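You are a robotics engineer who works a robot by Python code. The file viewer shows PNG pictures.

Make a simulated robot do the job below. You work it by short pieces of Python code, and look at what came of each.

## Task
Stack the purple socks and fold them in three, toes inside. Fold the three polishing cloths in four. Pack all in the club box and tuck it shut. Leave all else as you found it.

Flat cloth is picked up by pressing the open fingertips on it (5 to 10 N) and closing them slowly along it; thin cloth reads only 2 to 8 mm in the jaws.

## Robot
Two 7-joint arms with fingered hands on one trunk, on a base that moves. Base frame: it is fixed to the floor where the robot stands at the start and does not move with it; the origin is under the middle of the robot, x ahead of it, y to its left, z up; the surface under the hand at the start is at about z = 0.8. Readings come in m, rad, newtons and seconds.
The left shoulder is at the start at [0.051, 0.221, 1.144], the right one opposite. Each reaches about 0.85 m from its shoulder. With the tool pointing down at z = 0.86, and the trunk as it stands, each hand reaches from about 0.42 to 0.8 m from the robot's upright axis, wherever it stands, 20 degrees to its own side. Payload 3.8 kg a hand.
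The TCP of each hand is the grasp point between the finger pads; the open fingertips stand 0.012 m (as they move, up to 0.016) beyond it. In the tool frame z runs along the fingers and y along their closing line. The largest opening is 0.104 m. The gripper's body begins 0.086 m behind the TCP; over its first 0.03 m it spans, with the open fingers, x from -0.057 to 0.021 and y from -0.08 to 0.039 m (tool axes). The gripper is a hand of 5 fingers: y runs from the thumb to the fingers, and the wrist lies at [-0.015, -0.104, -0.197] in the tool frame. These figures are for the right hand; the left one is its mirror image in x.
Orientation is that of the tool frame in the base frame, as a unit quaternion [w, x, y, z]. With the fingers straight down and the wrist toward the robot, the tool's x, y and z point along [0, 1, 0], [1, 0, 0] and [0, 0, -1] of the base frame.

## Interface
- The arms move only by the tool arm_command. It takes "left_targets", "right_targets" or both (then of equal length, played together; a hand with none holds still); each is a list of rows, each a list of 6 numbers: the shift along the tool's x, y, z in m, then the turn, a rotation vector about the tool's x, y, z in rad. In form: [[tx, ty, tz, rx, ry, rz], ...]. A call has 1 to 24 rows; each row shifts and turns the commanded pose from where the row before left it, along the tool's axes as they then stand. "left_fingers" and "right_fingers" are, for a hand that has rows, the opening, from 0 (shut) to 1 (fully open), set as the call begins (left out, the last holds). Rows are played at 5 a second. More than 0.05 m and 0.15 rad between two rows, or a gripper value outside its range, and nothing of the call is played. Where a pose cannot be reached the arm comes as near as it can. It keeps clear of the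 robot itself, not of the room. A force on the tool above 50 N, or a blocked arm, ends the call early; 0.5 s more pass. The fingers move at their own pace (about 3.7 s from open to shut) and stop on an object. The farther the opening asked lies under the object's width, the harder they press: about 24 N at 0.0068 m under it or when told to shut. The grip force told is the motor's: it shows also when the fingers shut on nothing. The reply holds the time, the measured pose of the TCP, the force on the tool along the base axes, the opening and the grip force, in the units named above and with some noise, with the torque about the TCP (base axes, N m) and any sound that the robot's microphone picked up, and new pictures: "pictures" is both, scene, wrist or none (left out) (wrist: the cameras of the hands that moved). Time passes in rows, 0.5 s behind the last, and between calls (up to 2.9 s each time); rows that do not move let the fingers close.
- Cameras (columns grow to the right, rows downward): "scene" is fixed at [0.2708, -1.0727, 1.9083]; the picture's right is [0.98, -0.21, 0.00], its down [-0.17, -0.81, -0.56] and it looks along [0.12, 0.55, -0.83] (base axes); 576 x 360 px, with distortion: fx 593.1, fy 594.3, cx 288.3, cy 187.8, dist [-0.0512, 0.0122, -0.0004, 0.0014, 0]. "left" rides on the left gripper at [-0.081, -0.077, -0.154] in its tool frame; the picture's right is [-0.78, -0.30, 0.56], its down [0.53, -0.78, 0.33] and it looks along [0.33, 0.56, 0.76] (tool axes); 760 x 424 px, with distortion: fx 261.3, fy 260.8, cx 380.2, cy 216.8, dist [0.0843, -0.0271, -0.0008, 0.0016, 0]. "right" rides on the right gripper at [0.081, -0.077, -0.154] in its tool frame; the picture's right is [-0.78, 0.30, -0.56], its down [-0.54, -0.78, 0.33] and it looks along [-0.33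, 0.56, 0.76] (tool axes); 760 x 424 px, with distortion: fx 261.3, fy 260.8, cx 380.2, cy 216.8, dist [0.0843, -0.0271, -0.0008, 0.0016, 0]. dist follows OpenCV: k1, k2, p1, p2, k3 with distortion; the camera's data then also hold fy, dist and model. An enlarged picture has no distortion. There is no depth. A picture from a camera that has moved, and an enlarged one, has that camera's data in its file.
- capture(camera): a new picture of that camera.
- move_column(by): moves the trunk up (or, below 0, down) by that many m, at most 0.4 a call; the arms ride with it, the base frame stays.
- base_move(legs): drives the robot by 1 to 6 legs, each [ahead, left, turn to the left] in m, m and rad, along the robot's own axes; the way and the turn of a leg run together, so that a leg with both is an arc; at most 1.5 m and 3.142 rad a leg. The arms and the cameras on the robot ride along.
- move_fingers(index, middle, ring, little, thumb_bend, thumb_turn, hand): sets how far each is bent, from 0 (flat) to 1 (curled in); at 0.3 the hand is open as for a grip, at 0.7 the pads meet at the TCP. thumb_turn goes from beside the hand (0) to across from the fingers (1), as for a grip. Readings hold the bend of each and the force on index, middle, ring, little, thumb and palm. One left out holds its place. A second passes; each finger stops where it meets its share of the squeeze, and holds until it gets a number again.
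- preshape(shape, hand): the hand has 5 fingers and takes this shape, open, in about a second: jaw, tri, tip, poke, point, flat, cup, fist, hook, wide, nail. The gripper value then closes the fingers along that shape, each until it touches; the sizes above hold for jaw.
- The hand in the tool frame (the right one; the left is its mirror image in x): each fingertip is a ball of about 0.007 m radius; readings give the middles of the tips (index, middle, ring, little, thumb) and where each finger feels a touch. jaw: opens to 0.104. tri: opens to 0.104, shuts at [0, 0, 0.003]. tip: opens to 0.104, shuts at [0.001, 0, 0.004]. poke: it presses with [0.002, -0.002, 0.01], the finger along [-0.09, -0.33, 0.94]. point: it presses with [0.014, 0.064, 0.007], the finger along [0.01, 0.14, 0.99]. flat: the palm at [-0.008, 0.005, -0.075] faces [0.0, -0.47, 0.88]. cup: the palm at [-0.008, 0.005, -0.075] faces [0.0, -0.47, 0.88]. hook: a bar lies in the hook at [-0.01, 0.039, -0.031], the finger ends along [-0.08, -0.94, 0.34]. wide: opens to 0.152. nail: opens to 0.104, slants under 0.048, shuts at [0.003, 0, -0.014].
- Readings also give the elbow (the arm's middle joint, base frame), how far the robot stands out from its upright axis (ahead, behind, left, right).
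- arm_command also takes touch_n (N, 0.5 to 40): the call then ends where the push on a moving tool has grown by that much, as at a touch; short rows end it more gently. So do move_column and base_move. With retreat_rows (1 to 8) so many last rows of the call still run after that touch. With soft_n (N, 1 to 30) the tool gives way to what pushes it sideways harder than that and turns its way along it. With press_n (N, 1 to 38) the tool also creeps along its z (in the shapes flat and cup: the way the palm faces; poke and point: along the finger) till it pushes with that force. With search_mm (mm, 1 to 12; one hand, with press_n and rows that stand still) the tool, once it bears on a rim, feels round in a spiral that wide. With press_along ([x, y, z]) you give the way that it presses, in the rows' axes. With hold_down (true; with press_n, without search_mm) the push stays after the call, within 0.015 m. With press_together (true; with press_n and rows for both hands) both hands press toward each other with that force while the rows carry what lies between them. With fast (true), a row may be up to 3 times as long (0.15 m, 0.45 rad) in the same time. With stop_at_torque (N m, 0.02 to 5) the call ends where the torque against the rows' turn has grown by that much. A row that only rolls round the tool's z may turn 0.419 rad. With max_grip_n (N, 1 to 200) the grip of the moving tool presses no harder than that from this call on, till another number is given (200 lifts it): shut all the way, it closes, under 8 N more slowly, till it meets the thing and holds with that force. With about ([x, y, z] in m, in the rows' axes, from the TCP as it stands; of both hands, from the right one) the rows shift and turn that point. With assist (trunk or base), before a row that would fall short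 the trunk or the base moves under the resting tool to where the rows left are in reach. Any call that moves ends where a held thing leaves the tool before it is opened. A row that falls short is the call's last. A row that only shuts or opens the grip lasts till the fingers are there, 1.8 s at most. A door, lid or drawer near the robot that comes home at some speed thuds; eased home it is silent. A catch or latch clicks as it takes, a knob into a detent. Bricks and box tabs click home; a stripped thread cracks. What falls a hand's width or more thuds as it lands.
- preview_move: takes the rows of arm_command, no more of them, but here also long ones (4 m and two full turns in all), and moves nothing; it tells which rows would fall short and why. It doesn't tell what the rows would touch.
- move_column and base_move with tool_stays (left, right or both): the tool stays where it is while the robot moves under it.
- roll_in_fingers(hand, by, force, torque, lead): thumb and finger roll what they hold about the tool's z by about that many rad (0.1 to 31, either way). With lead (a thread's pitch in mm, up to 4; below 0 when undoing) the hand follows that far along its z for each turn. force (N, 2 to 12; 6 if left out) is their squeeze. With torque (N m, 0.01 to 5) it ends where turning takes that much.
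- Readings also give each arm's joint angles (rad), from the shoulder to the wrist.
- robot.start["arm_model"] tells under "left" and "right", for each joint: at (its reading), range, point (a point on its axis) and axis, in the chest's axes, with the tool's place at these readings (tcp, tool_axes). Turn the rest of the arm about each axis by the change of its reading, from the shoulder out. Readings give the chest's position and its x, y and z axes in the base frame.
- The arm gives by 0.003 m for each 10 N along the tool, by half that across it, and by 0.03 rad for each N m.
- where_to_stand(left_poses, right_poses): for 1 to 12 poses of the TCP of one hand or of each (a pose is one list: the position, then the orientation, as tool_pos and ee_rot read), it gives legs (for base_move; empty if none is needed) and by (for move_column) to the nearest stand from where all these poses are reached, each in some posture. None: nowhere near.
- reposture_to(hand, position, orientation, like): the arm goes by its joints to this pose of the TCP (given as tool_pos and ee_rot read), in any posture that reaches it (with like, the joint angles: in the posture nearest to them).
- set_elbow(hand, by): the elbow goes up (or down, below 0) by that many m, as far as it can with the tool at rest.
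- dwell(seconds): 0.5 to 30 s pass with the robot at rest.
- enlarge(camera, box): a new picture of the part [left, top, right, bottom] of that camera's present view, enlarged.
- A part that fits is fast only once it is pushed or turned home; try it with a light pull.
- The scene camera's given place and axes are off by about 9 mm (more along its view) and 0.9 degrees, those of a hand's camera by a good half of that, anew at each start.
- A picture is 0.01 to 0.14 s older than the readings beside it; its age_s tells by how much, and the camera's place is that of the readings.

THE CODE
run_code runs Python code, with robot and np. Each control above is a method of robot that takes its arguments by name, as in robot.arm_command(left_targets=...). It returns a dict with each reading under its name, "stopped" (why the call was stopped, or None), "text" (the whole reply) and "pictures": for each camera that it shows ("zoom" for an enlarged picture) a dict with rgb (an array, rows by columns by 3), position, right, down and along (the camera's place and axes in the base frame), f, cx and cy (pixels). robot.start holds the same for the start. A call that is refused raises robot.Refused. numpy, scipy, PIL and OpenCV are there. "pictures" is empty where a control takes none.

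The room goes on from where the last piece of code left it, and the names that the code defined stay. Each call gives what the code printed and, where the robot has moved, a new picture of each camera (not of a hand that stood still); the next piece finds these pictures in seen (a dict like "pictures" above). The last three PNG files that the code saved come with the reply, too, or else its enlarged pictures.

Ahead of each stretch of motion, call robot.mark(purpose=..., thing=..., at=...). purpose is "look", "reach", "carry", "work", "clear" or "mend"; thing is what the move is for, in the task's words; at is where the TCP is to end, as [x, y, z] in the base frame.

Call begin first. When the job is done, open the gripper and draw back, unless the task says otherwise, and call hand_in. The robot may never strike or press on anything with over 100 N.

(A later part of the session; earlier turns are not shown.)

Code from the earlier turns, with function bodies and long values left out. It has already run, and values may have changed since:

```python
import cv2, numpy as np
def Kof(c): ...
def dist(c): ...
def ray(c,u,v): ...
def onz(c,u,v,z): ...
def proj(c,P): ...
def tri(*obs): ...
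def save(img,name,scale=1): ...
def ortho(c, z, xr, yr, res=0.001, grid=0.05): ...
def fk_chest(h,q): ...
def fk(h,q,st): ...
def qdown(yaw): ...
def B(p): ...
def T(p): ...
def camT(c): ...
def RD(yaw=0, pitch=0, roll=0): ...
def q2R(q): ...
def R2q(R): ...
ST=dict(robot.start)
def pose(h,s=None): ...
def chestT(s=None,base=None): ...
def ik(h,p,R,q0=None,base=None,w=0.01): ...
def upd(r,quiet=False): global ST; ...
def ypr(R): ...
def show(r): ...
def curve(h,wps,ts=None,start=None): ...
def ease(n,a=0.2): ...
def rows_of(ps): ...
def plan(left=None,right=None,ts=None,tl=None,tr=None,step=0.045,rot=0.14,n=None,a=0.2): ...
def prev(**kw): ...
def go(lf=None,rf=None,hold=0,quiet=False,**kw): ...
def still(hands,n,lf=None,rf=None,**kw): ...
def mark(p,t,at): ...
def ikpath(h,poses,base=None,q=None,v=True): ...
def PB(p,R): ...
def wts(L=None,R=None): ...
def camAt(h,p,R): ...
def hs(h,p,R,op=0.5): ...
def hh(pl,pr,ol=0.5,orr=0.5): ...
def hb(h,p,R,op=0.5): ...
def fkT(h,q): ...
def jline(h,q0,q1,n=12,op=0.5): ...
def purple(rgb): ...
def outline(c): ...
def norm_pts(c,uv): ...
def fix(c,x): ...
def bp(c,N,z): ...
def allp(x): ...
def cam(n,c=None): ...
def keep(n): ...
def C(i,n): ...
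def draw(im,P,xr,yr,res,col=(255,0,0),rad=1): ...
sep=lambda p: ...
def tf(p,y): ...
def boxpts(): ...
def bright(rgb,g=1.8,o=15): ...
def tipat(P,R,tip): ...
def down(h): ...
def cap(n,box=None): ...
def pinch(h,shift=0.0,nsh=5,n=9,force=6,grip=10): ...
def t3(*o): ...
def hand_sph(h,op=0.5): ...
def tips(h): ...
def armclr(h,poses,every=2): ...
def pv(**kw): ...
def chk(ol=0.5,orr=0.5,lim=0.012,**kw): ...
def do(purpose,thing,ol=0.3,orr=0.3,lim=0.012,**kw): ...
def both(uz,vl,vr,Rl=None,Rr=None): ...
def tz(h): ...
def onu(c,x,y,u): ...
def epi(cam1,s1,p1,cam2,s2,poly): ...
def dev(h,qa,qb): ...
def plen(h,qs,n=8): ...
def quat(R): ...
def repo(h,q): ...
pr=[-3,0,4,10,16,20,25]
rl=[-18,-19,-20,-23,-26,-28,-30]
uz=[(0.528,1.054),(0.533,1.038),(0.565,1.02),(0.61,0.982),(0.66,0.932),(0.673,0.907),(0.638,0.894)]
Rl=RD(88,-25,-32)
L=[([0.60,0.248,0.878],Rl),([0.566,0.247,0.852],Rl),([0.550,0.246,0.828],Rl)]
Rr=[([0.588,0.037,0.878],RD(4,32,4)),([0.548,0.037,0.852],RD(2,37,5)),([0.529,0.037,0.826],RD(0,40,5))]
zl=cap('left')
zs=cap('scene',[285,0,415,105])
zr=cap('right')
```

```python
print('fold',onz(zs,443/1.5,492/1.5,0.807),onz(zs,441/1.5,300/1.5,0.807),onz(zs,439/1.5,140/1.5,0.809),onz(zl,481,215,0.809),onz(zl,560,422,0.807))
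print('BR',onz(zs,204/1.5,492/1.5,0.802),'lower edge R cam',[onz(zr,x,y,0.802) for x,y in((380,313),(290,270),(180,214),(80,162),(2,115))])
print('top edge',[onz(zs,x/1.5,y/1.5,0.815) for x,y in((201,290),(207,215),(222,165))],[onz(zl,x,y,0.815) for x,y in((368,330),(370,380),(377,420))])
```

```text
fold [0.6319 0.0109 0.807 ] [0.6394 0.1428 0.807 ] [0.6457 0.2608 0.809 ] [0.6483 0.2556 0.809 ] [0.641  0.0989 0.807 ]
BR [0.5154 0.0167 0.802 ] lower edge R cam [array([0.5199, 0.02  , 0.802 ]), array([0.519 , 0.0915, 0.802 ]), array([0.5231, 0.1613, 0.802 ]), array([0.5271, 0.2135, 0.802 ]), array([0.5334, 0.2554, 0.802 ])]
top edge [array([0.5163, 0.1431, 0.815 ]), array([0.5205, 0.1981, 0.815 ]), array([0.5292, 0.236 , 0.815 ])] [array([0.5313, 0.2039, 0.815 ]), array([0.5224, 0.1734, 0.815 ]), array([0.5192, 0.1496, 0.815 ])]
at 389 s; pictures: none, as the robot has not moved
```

```python
mark('clear','teal polishing cloth',[0.52,0.036,0.85])
r=do('clear','teal polishing cloth',0.25,0.25,left=[([0.549,0.247,0.832],Rl)],right=[([0.529,0.036,0.830],RD(0,40,5))],n=3,lf=0.24,rf=0.24)
L=[([0.535,0.262,0.865],RD(84,-24,-30)),([0.535,0.29,0.925],RD(45,-5,-22)),([0.56,0.30,0.975],RD(0,15,-15))]
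Rr=[([0.508,0.034,0.855],RD(3,38,5)),([0.535,0.075,0.885],RD(45,20,-4)),([0.578,0.128,0.862],RD(84,0,-12))]
ikpath('left',L);ikpath('right',Rr)
r=do('reach','teal polishing cloth: its middle',0.25,0.45,left=L,right=Rr,rf=0.45,step=0.025)
zl=cap('left');zs=cap('scene',[285,0,415,105]);zr=cap('right')
save(bright(zs['rgb']),'b.png',1.5)
```

```text
hand-hand 0.109 | box L 0.399 R 0.211 | min z L 0.808 R 0.802 | arm {'left': (0.401, array([ 0.64,  1.33, -1.17,  2.15,  0.5 , -1.21,  2.98])), 'right': (0.094, array([ 0.95,  0.19, -1.91,  1.69, -0.55, -1.51,  1.94]))}
3 rows: every row is in reach
t 389.9 stopped: None
  left [0.5496 0.2463 0.8327] [ 88.  -25.  -31.8] F [ 0.2 -0.4 -0.3] w 0.0252 g 0.2 ff [0.0, 0.0, 0.1, 0.0, 0.1, 0.1]
  right [0.5291 0.0374 0.8302] [ 0.3 40.4  5.1] F [ 0.2  0.1 -0.1] w 0.0276 g 0.1 ff [0.0, 0.1, 0.0, 0.0, 0.0, 0.0]
  > left joints allow a turn about the tool's z of: [1.92, -1.222]
  > right joints allow a turn about the tool's z of: [1.571, -2.269]
left [0.535 0.262 0.865] [ 84. -24. -30.] err 0.0000 0.000 [ 0.79  1.48 -1.28  2.24  0.61 -1.17  2.87] elb [0.22 0.47 1.19] wr [0.42 0.24 1.06]
left [0.535 0.29  0.925] [ 45.  -5. -22.] err 0.0000 0.000 [ 0.81  1.71 -1.18  2.32  0.63 -0.94  2.05] elb [0.17 0.48 1.24] wr [0.41 0.29 1.11]
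left [0.56  0.3   0.975] [  0.  15. -15.] err 0.0000 0.000 [ 0.55  1.93 -0.98  2.21  0.44 -0.19  1.57] elb [0.15 0.47 1.3 ] wr [0.41 0.37 1.13]
right [0.508 0.034 0.855] [ 3. 38.  5.] err 0.0000 0.000 [ 0.99  0.26 -1.91  1.85 -0.51 -1.53  1.87] elb [ 0.33 -0.32  1.04] wr [ 0.31 -0.01  0.94]
right [0.535 0.075 0.885] [45. 20. -4.] err 0.0000 0.000 [ 1.49  0.31 -1.98  1.86  0.14 -0.76  1.47] elb [ 0.39 -0.34  1.17] wr [ 0.42 -0.04  1.04]
right [0.578 0.128 0.862] [ 84.  -0. -12.] err 0.0001 0.001 [ 1.3   0.02 -1.64  1.24  1.3  -0.72 -0.39] elb [ 0.39 -0.26  1.12] wr [0.54 0.03 1.06]
hand-hand 0.111 | box L 0.398 R 0.161 | min z L 0.813 R 0.800 | arm {'left': (0.4, array([ 0.61,  1.92, -1.02,  2.21,  0.52, -0.2 ,  1.47])), 'right': (0.094, array([ 1.5 , -0.02, -1.91,  1.23,  1.55, -0.54, -0.34]))}
17 rows: every row is in reach
t 393.9 stopped: None
  left [0.5584 0.3    0.9744] [  0.5  15.3 -15. ] F [ 0.1 -0.3 -0.5] w 0.027 g 0.1 ff [0.0, 0.1, 0.0, 0.0, 0.0, 0.0]
  right [0.5782 0.1271 0.862 ] [ 83.9  -0.1 -11.7] F [ 0.4  0.2 -0.2] w 0.0462 g 0.0 ff [0.0, 0.1, 0.0, 0.0, 0.0, 0.0]
  > left joints allow a turn about the tool's z of: [6.283, -2.443]
  > right joints allow a turn about the tool's z of: [1.92, -0.698]
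at 394 s; pictures: scene, right, left, b.png
```

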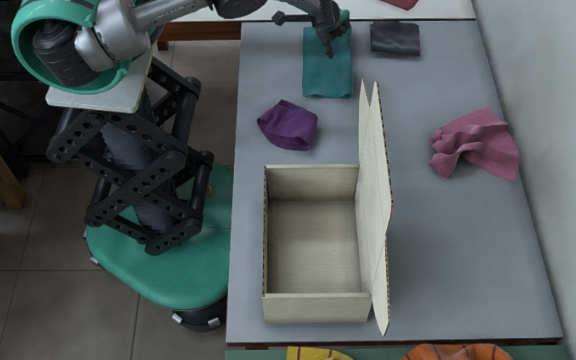

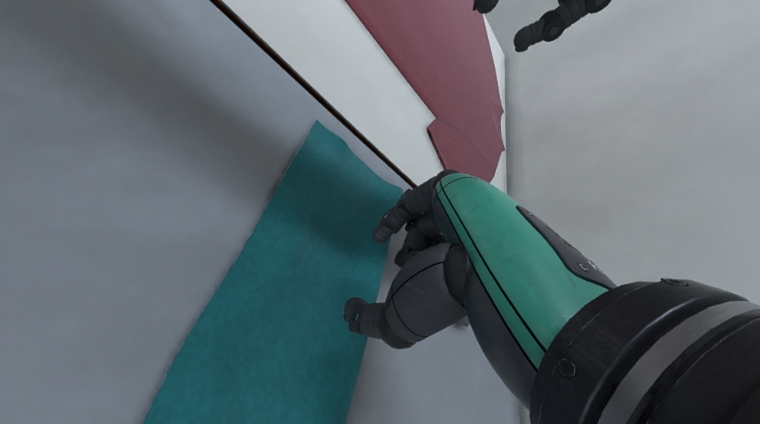

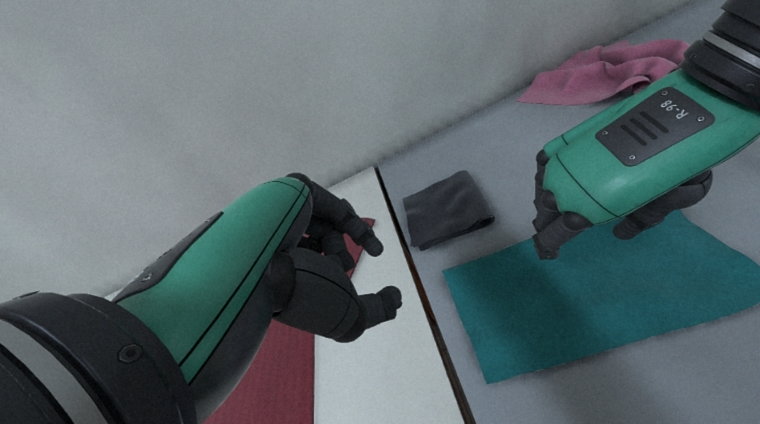

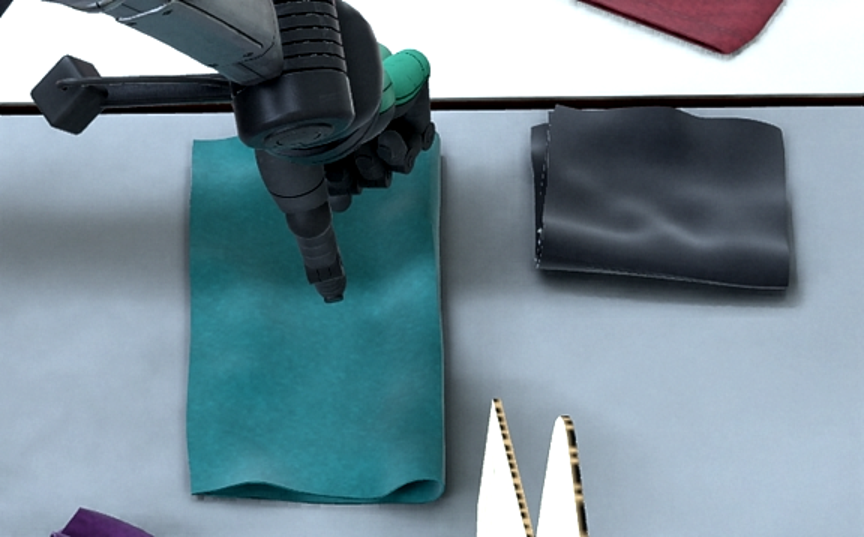

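```python
z2=cap('left',[520,190,680,290]);z3=cap('scene',[310,30,360,70])
save(bright(z2['rgb']),'a.png',1);save(bright(z3['rgb']),'b.png',1)
print('ends',onz(zs,320/1.5,503/1.5,0.802),onz(zs,192/1.5,493/1.5,0.804),onz(zs,193/1.5,141/1.5,0.804),onz(zl,487,383,0.804),onz(zl,443,271,0.808),onz(zl,462,322,0.804),onz(zl,722,240,0.804))
print(tips('right'),proj(z2,tips('right')),proj(z3,tips('right')))
```

```text
ends [0.572  0.0089 0.802 ] [0.5095 0.0143 0.804 ] [0.5146 0.2673 0.804 ] [0.5145 0.268  0.804 ] [0.6428 0.2593 0.808 ] [0.5747 0.265  0.804 ] [0.5617 0.0141 0.804 ]
[[0.5824 0.157  0.8576]
 [0.5754 0.0961 0.8595]] [[198.6076 263.8331]
 [491.1605 168.9903]] [[251.3454  90.2336]
 [236.4551 236.6047]]
at 394 s; pictures: a.png, b.png
```

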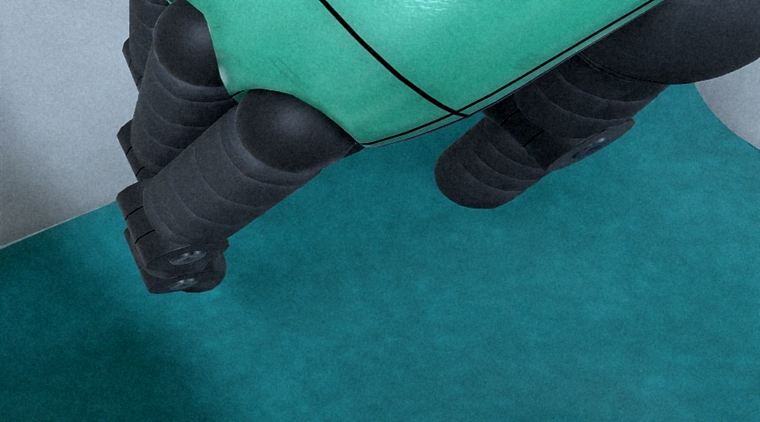

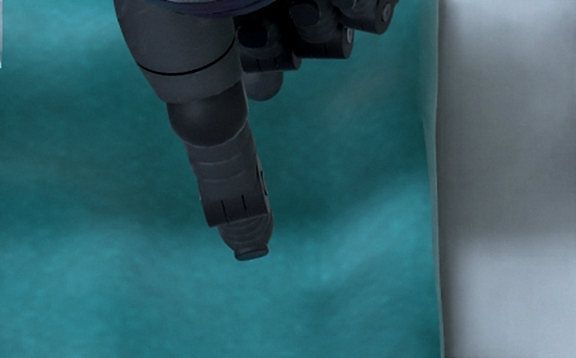

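```python
R1=RD(88,-0.5,-12)
r=do('reach','teal polishing cloth: its middle',0.25,0.45,right=[([0.577,0.135,0.835],R1),([0.577,0.135,0.815],R1)],step=0.012)
r=still(['right'],3,press_n=7,press_along=down('right'))
r=pinch('right',0,5,10,7,16)
print(tips('right'))
zl=cap('left',[420,170,760,400]);zs=cap('scene',[285,0,415,105]);zr=cap('right',[130,100,480,424])
save(bright(zs['rgb']),'b.png',1.2);save(bright(zl['rgb']),'a.png',1.2);save(bright(zr['rgb']),'c.png',1.2)
```

```text
hand-hand 0.122 | box L 0.453 R 0.174 | min z L 0.958 R 0.803 | arm {'right': (0.15, array([ 1.75, -0.36, -2.55,  1.08,  0.03,  0.23,  1.74]))}
6 rows: every row is in reach
t 395.3 stopped: None
  left [0.5586 0.3002 0.9742] [  0.5  15.3 -15. ] F [ 0.  -0.5 -0.3] w 0.027 g 0.0 ff [0.0, 0.0, 0.0, 0.1, 0.0, 0.0]
  right [0.5772 0.1358 0.8148] [ 87.8  -0.5 -12. ] F [ 0.2  0.4 -0.1] w 0.0462 g 0.2 ff [0.0, 0.1, 0.1, 0.0, 0.0, 0.1]
  > right joints allow a turn about the tool's z of: [0.175, -0.524]
t 396.4 stopped: None
  left [0.5585 0.2998 0.9746] [  0.5  15.3 -15. ] F [ 0.1 -0.6 -0.4] w 0.027 g 0.0 ff [0.0, 0.0, 0.1, 0.0, 0.0, 0.1]
  right [0.5774 0.1357 0.8106] [ 87.8  -0.5 -12.1] F [-1.8  0.2  7.6] w 0.0466 g 0.1 ff [1.4, 0.0, 0.0, 0.0, 0.0, 0.0]
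  > right joints allow a turn about the tool's z of: [0.175, -0.524]
t 401.0 stopped: None
  left [0.5585 0.2998 0.9748] [  0.4  15.5 -15. ] F [ 0.1 -0.7 -0.4] w 0.027 g 0.1 ff [0.0, 0.0, 0.0, 0.1, 0.1, 0.1]
  right [0.5775 0.1359 0.8115] [ 87.8  -0.6 -12.2] F [-0.8  0.8  7.1] w 0.0 g 15.6 ff [0.0, 0.1, 0.0, 0.0, 0.0, 0.0]
  > right joints allow a turn about the tool's z of: [0.175, -0.524]
[[0.5762 0.141  0.8073]
 [0.5781 0.1252 0.8089]]
at 401 s; pictures: scene, right, b.png, a.png, c.png
```

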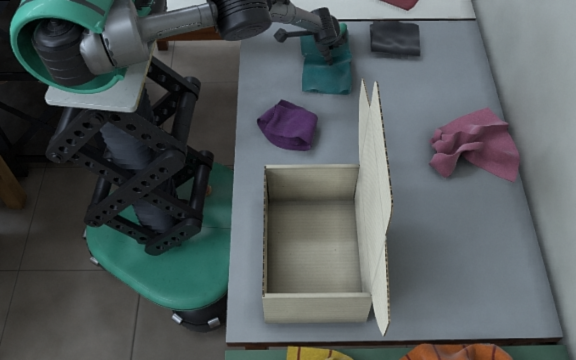

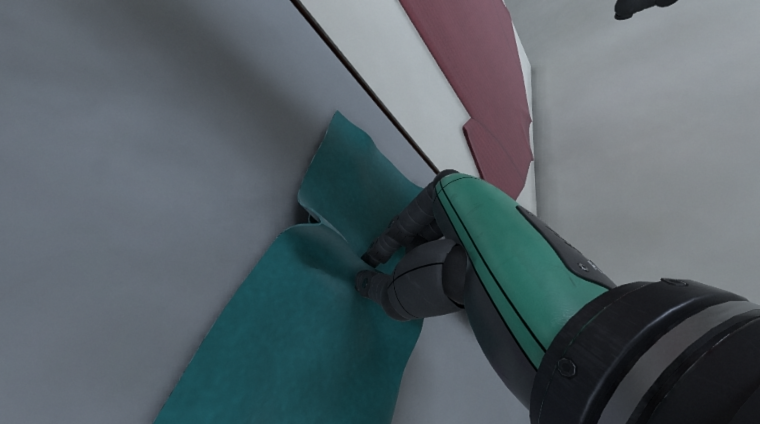

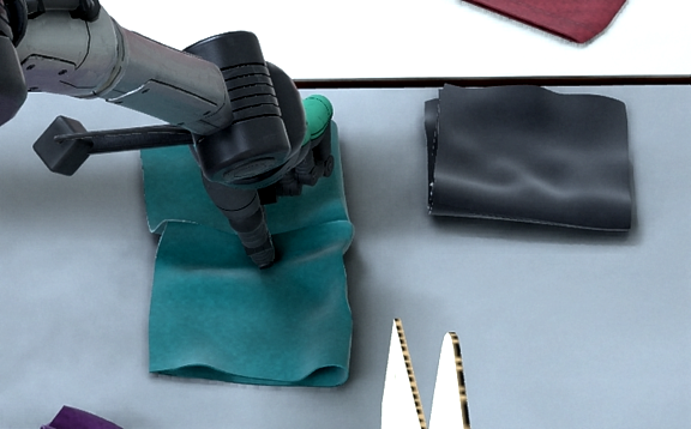

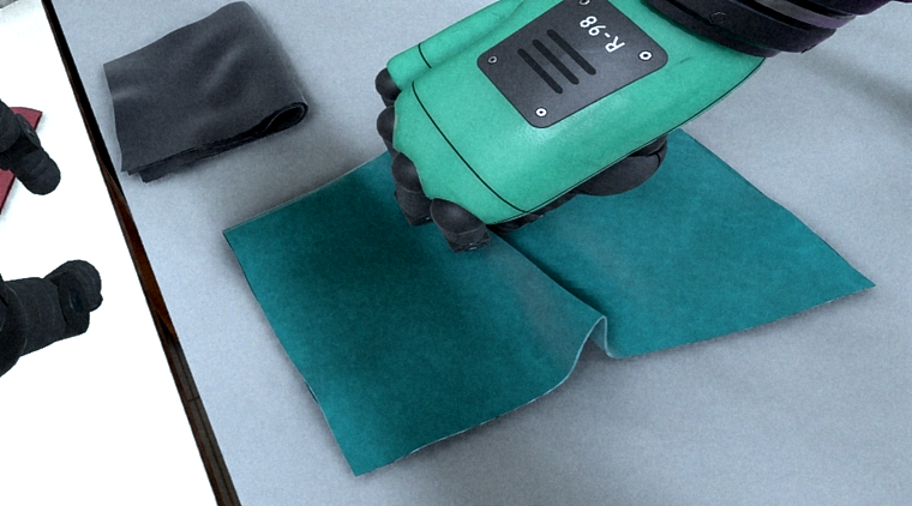

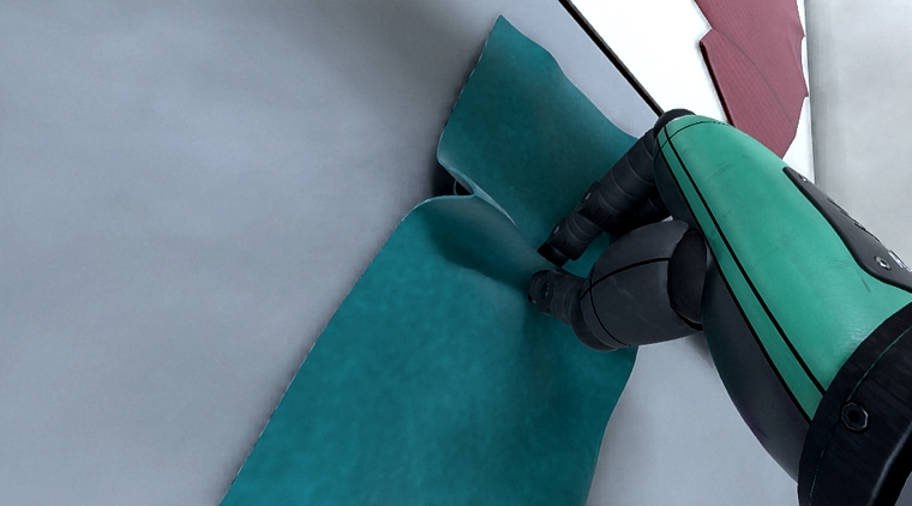

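```python
Rr=[([0.575,0.136,0.875],RD(88,0,-12)),([0.555,0.145,0.935],RD(88,3,-10)),([0.50,0.175,0.952],RD(88,5,-6)),([0.445,0.20,0.948],RD(88,8,-3))]
ikpath('right',Rr+[([0.44,0.16,0.905],RD(88,20,-3)),([0.44,0.085,0.83],RD(88,38,-3))])
r=do('work','teal polishing cloth: second fold',0.25,0.05,right=Rr,step=0.02,a=0.25)
zl=cap('left');zs=cap('scene',[225,0,365,105]);zr=cap('right')
save(bright(zs['rgb']),'b.png',1.2)
```

```text
right [0.575 0.136 0.875] [ 88.  -0. -12.] err 0.0000 0.000 [ 1.93 -0.32 -2.49  1.22  0.02  0.25  1.81] elb [ 0.39 -0.17  1.28] wr [0.55 0.03 1.07]
right [0.555 0.145 0.935] [ 88.   3. -10.] err 0.0000 0.000 [ 2.08 -0.25 -2.4   1.37  0.06  0.26  1.85] elb [ 0.38 -0.19  1.32] wr [0.53 0.03 1.13]
right [0.5   0.175 0.952] [88.  5. -6.] err 0.0000 0.000 [ 2.15 -0.28 -2.33  1.49  0.11  0.21  1.91] elb [ 0.37 -0.18  1.34] wr [0.49 0.05 1.14]
right [0.445 0.2   0.948] [88.  8. -3.] err 0.0000 0.000 [ 2.14 -0.28 -2.26  1.6   0.13  0.1   1.93] elb [ 0.37 -0.17  1.34] wr [0.45 0.07 1.13]
right [0.44  0.16  0.905] [88. 20. -3.] err 0.0000 0.000 [ 1.74  0.08 -2.15  1.74 -0.15 -0.05  1.7 ] elb [ 0.4  -0.28  1.24] wr [ 0.44 -0.01  1.06]
right [0.44  0.085 0.83 ] [88. 38. -3.] err 0.0023 0.031 [ 1.63  0.12 -2.55  1.68 -1.59 -0.71  2.98] elb [ 0.4 -0.3  1.2] wr [ 0.43 -0.12  0.92]
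hand-hand 0.054 | box L 0.453 R 0.179 | min z L 0.959 R 0.799 | arm {'right': (0.151, array([ 2.14, -0.28, -2.26,  1.6 ,  0.12,  0.1 ,  1.93]))}
20 rows: every row is in reach
t 405.5 stopped: None
  left [0.5591 0.3001 0.9746] [  0.5  15.3 -15. ] F [-0.1 -0.4 -0.5] w 0.027 g 0.1 ff [0.1, 0.0, 0.0, 0.1, 0.0, 0.0]
  right [0.4445 0.199  0.9448] [88.   8.2 -2.9] F [-0.2  0.5 -0.4] w 0.0 g 15.1 ff [0.0, 0.0, 0.0, 0.0, 0.0, 0.1]
  > right joints allow a turn about the tool's z of: [0.0, -1.222]
at 406 s; pictures: scene, right, b.png
```

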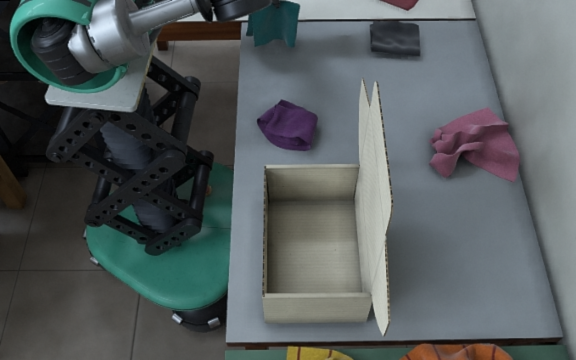

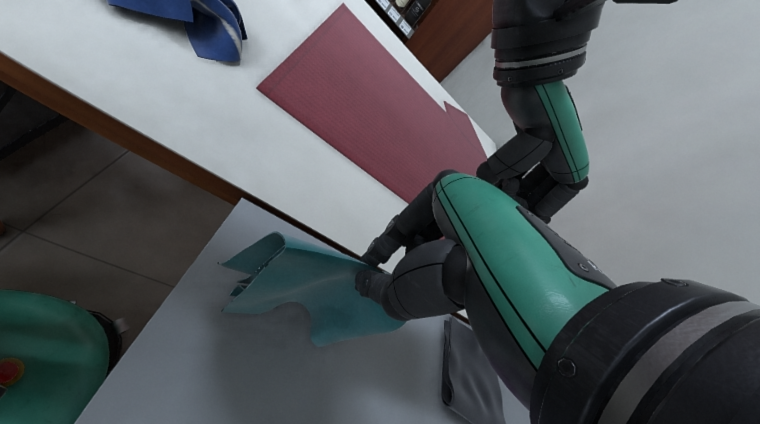

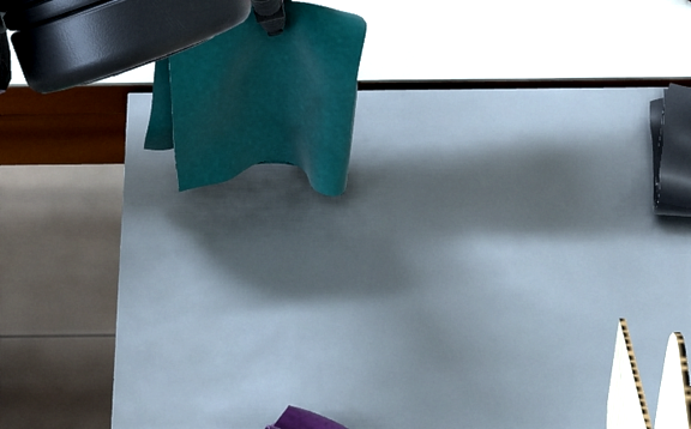

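```python
zr=cap('right',[200,210,430,360]);zs=cap('scene',[235,0,315,55])
save(bright(zs['rgb'],2.2),'b.png',1.2);save(bright(zr['rgb'],2.2),'c.png',1.5)
print(ST['right_joint angles'])
```

```text
[1.969, -0.169, -2.135, 1.599, -1.159, 0.187, 3.032]
at 407 s; pictures: b.png, c.png
```

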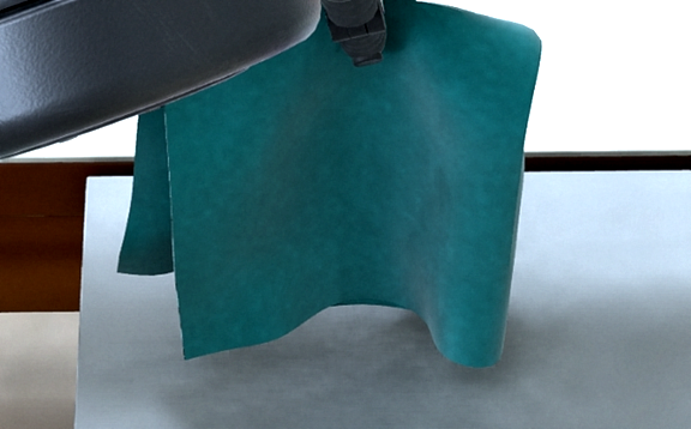

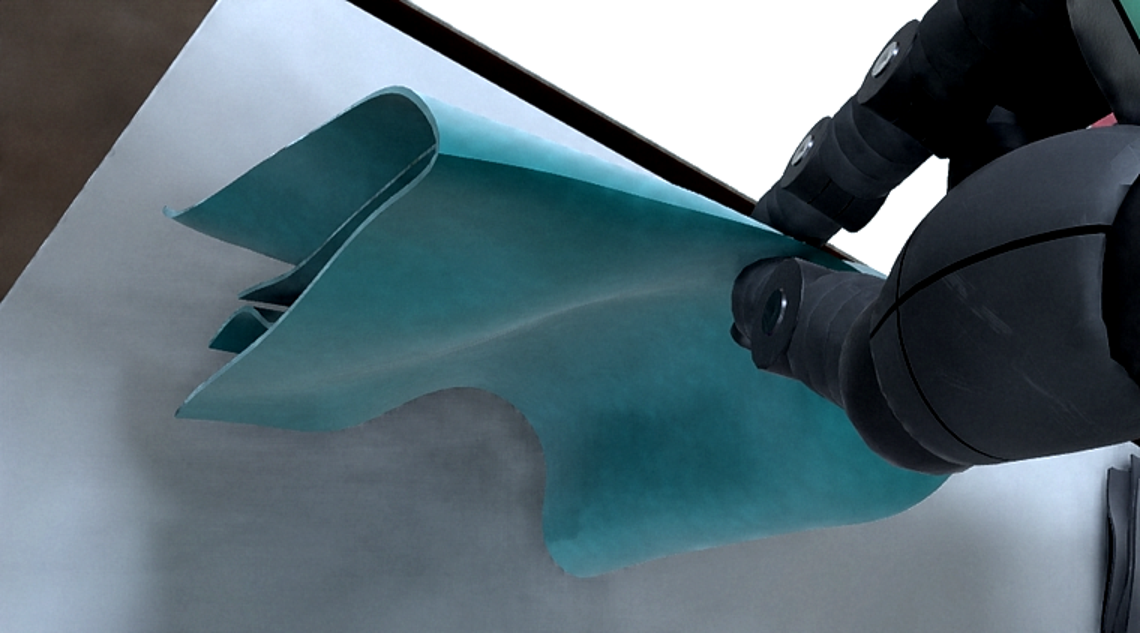

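```python
Rr=[([0.443,0.186,0.919],RD(88,17,-3)),([0.442,0.156,0.905],RD(88,24,-3)),([0.441,0.116,0.88],RD(88,31,-3)),([0.44,0.081,0.85],RD(88,36,-3)),([0.44,0.063,0.829],RD(88,39,-3))]
r=do('work','teal polishing cloth: second fold',0.25,0.05,right=Rr,step=0.014,a=0.15)
print(ST['right_joint angles'])
zs=cap('scene',[225,0,345,100]);zr=cap('right',[130,130,480,400])
save(bright(zs['rgb']),'b.png',1.2);save(bright(zr['rgb']),'c.png',1.2)
```

```text
hand-hand 0.057 | box L 0.452 R 0.096 | min z L 0.959 R 0.813 | arm {'right': (0.075, array([ 1.61,  0.2 , -2.55,  1.71, -1.66, -0.72,  2.98]))}
19 rows: every row is in reach
t 411.0 stopped: None
  left [0.5592 0.2999 0.9745] [  0.5  15.3 -15. ] F [ 0.2 -0.6 -0.5] w 0.027 g 0.1 ff [0.1, 0.0, 0.0, 0.0, 0.0, 0.0]
  right [0.4406 0.0627 0.8299] [87.9 38.8 -2.8] F [-0.3  1.3 -0.4] w 0.0 g 15.9 ff [0.0, 0.0, 0.0, 0.0, 0.1, 0.0]
  > right joints allow a turn about the tool's z of: [3.665, -4.363]
[0.654, 0.557, -1.302, 1.674, -0.986, 0.478, 1.56]
at 411 s; pictures: scene, right, b.png, c.png
```

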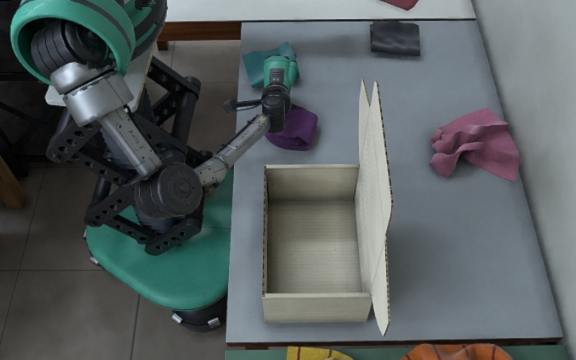

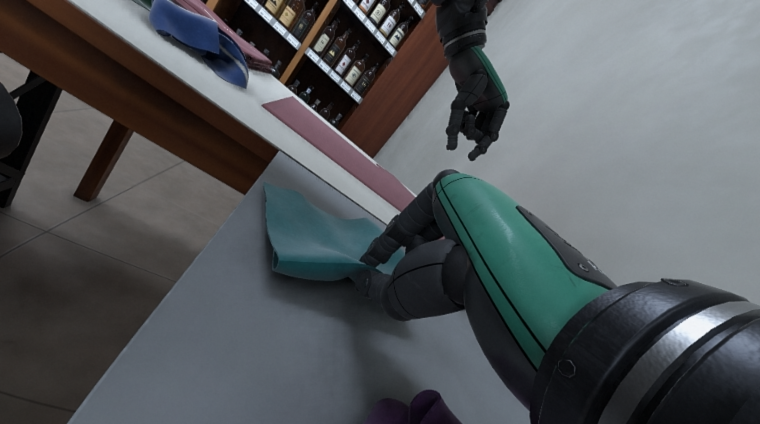

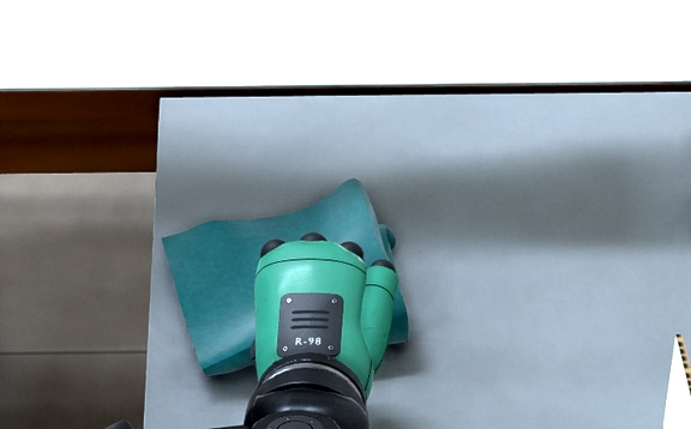

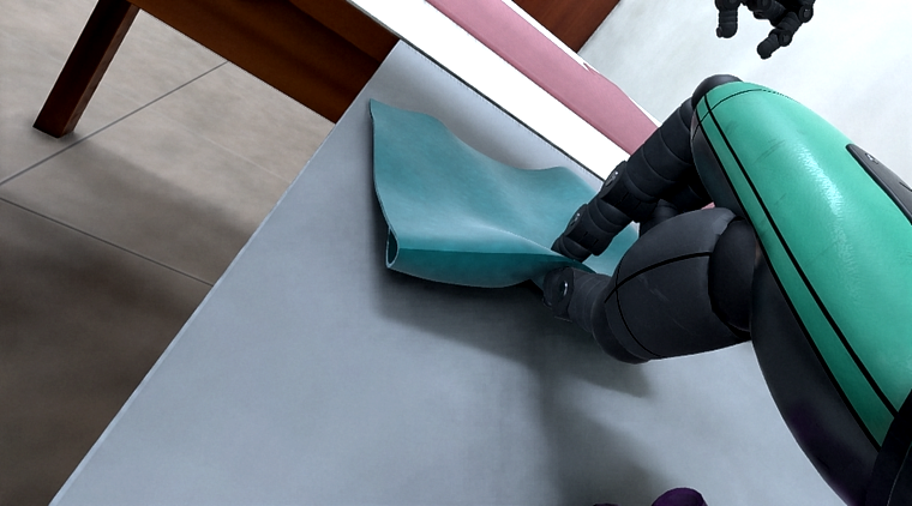

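```python
zs=cap('scene',[270,35,310,75]);save(bright(zs['rgb'],2.2),'b.png',1.5)
zr=cap('right',[250,170,420,300]);save(bright(zr['rgb'],2.2),'c.png',1.2)
```

```text
at 411 s; pictures: b.png, c.png
```

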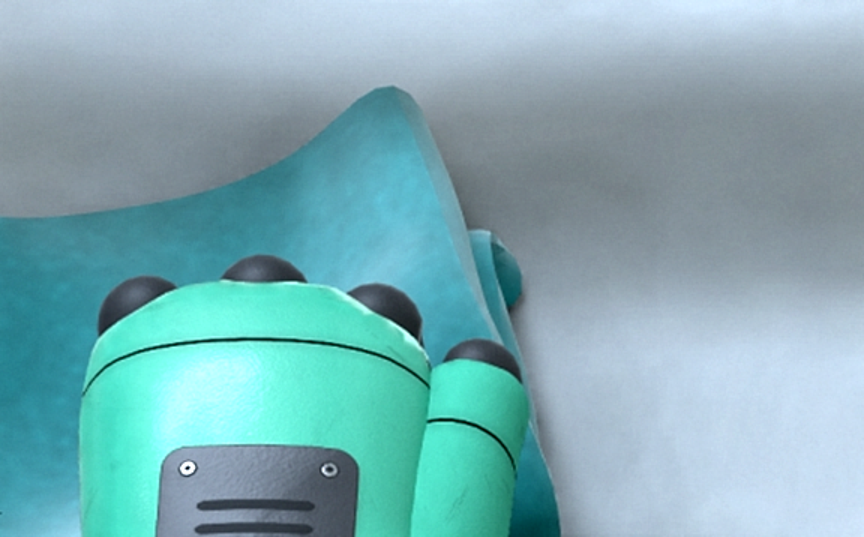

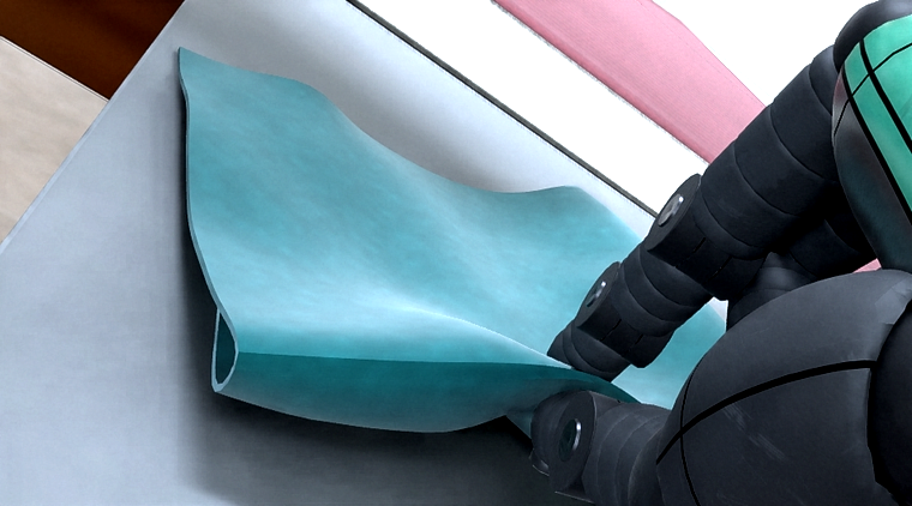

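```python
Rr=[([0.442,0.10,0.895],RD(82,42,-3)),([0.447,0.165,0.94],RD(78,46,-3)),([0.45,0.215,0.94],RD(78,48,-3))]
ikpath('right',Rr)
r=do('mend','teal polishing cloth: tucked corner',0.25,0.05,right=Rr,step=0.02,a=0.3)
zs=cap('scene',[235,0,335,65]);zr=cap('right',[130,130,480,400])
save(bright(zs['rgb'],2.1),'b.png',1.2);save(bright(zr['rgb'],2.1),'c.png',1.4)
```

```text
right [0.442 0.1   0.895] [82. 42. -3.] err 0.0000 0.000 [ 0.86  0.57 -1.5   1.85 -1.01  0.16  1.78] elb [ 0.29 -0.4   1.04] wr [ 0.42 -0.11  0.97]
right [0.447 0.165 0.94 ] [78. 46. -3.] err 0.0000 0.000 [ 1.07  0.4  -1.67  1.84 -0.85 -0.12  1.8 ] elb [ 0.34 -0.36  1.07] wr [ 0.41 -0.05  1.  ]
right [0.45  0.215 0.94 ] [78. 48. -3.] err 0.0000 0.000 [ 1.01  0.24 -1.64  1.7  -0.88 -0.12  1.79] elb [ 0.34 -0.32  1.05] wr [0.41 0.   0.99]
hand-hand 0.101 | box L 0.452 R 0.096 | min z L 0.958 R 0.814 | arm {'right': (0.034, array([ 1.02,  0.23, -1.65,  1.7 , -0.92, -0.13,  1.84]))}
16 rows: every row is in reach
t 414.7 stopped: None
  left [0.5591 0.2998 0.9744] [  0.5  15.3 -15. ] F [ 0.2 -0.3 -0.2] w 0.027 g 0.1 ff [0.1, 0.0, 0.1, 0.0, 0.1, 0.1]
  right [0.4498 0.2151 0.9392] [78.2 47.6 -2.9] F [-0.1  1.2 -0.9] w 0.0 g 15.9 ff [0.0, 0.1, 0.0, 0.0, 0.0, 0.2]
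  > right joints allow a turn about the tool's z of: [2.269, -4.887]
at 415 s; pictures: scene, right, b.png, c.png
```

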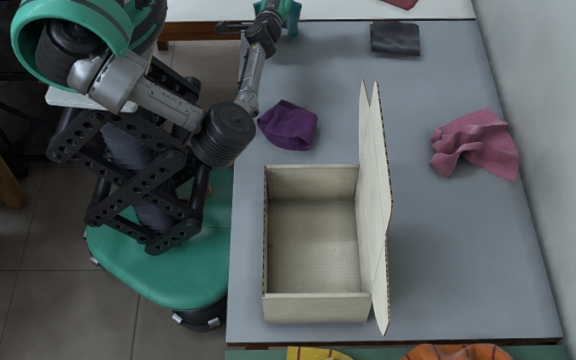

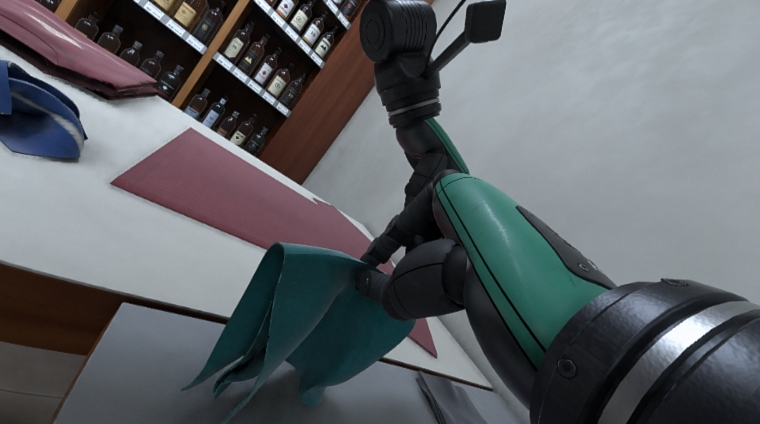

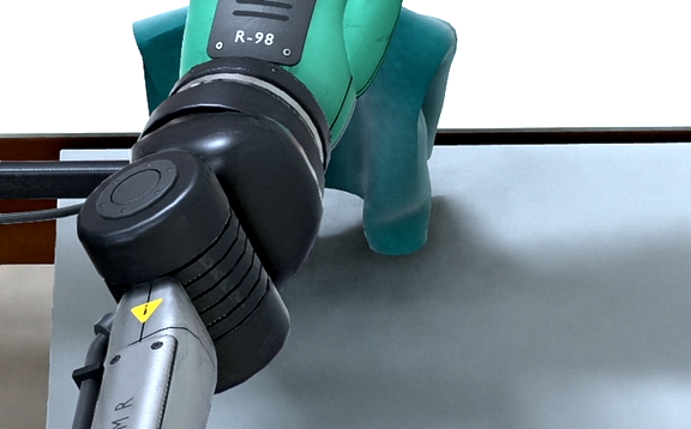

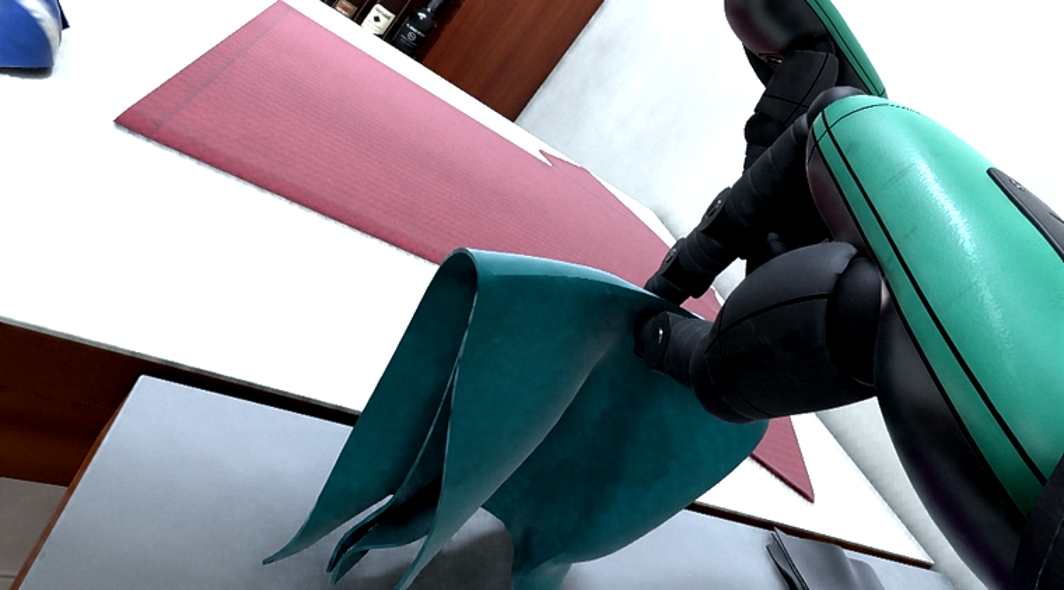

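```python
Rr=[([0.45,0.212,0.94],RD(74,-16,0))]
ikpath('right',Rr)
r=do('mend','teal polishing cloth: tucked corner',0.25,0.05,right=Rr,n=12,a=0.3)
print(ST['right_joint angles'])
zs=cap('scene',[235,0,335,65]);zr=cap('right',[180,130,500,400])
save(bright(zs['rgb'],2.1),'b.png',1.2);save(bright(zr['rgb'],2.1),'c.png',1.4)
```

```text
right [0.45  0.212 0.94 ] [ 74. -16.   0.] err 0.0135 0.131 [ 1.97 -0.38 -2.11  1.24 -0.83  0.68  2.98] elb [ 0.37 -0.15  1.29] wr [0.48 0.14 1.16]
hand-hand 0.012 | box L 0.452 R 0.231 | min z L 0.958 R 0.922 | arm {'right': (0.106, array([ 1.97, -0.38, -2.11,  1.24, -0.83,  0.68,  2.98]))}
NOT MOVED
[1.079, 0.229, -1.698, 1.696, -1.025, -0.159, 1.997]
at 416 s; pictures: b.png, c.png
```

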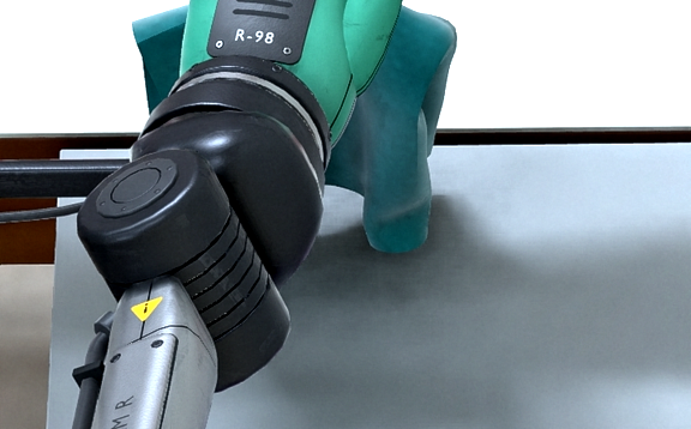

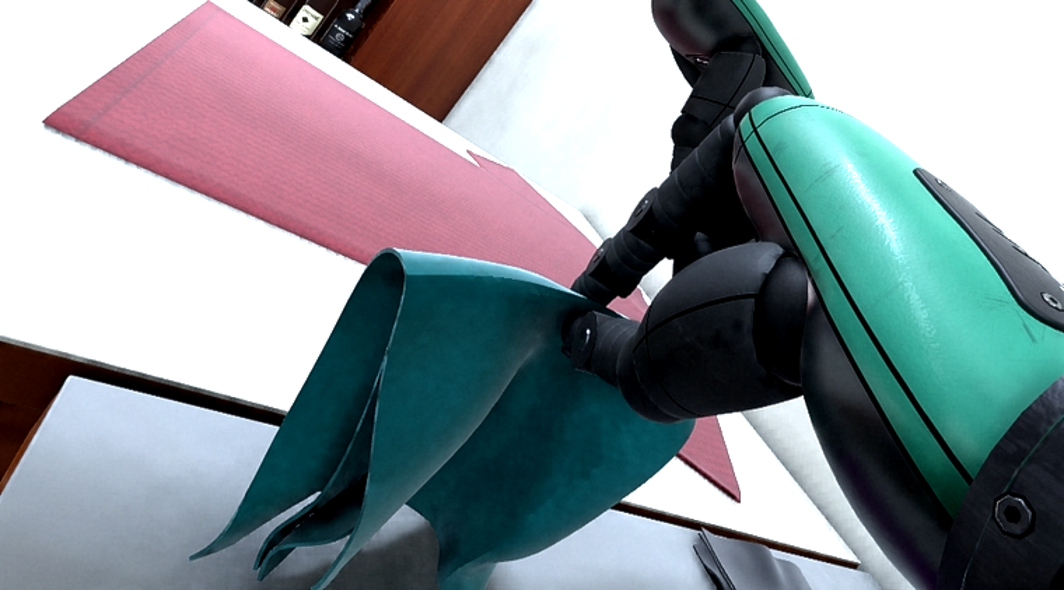

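```python
Rr=[([0.44,0.11,0.942],RD(80,46,-3)),([0.437,0.072,0.928],RD(82,45,-3)),([0.437,0.088,0.914],RD(82,42,-3)),([0.438,0.125,0.904],RD(82,34,-3)),([0.439,0.163,0.879],RD(82,22,-3)),([0.44,0.195,0.85],RD(82,10,-3)),([0.44,0.208,0.828],RD(82,2,-3))]
ikpath('right',Rr)
chk(0.25,0.05,right=Rr,step=0.02,a=0.15);pv(right=Rr,step=0.02,a=0.15)
```

```text
right [0.44  0.11  0.942] [80. 46. -3.] err 0.0000 0.000 [ 0.95  0.58 -1.53  1.95 -1.05  0.05  1.91] elb [ 0.3  -0.41  1.06] wr [ 0.41 -0.1   1.  ]
right [0.437 0.072 0.928] [82. 45. -3.] err 0.0000 0.000 [ 0.79  0.68 -1.38  1.97 -0.99  0.22  1.76] elb [ 0.26 -0.43  1.04] wr [ 0.41 -0.14  0.99]
right [0.437 0.088 0.914] [82. 42. -3.] err 0.0000 0.000 [ 0.93  0.63 -1.54  1.93 -1.02  0.13  1.85] elb [ 0.29 -0.42  1.06] wr [ 0.41 -0.12  0.99]
right [0.438 0.125 0.904] [82. 34. -3.] err 0.0001 0.001 [ 0.75  0.45 -1.32  1.88 -1.97  0.42  2.67] elb [ 0.28 -0.37  1.01] wr [ 0.42 -0.07  1.01]
right [0.439 0.163 0.879] [82. 22. -3.] err 0.0000 0.000 [ 0.79  0.24 -1.33  1.75 -2.23  0.66  2.91] elb [ 0.3  -0.31  1.01] wr [ 0.42 -0.01  1.02]
right [0.44  0.195 0.85 ] [82. 10. -3.] err 0.0000 0.000 [ 0.84  0.03 -1.37  1.55 -2.32  0.85  2.98] elb [ 0.32 -0.25  1.01] wr [0.43 0.06 1.03]
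right [0.44  0.208 0.828] [82.  2. -3.] err 0.0000 0.000 [ 0.85 -0.11 -1.39  1.38 -2.34  0.96  2.98] elb [ 0.32 -0.21  1.02] wr [0.43 0.1  1.02]
hand-hand 0.085 | box L 0.452 R 0.119 | min z L 0.958 R 0.816 | arm {'right': (0.076, array([ 0.85, -0.11, -1.39,  1.38, -2.34,  0.96,  2.98]))}
30 rows: every row is in reach
at 416 s; pictures: scene
```

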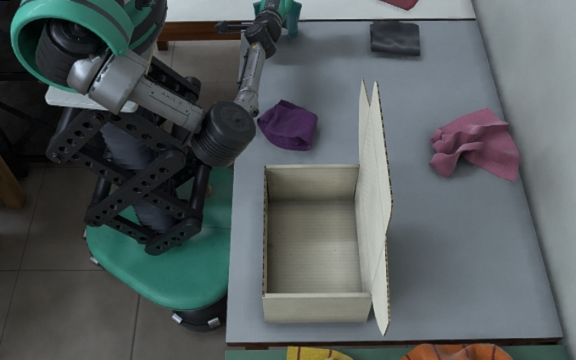

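```python
cs=cap('scene');cl=cap('left');cr=cap('right')
z=cap('scene',[330,40,500,200])
save(cs['rgb'],'a.png',2);save(z['rgb'],'b.png',1);save(np.vstack([cl['rgb'],cr['rgb']]),'c.png',1.4)
print(proj(cs,[0.45,0.215,0.9]))
```

```text
[[278.8284  12.1504]]
at 416 s; pictures: a.png, b.png, c.png
```

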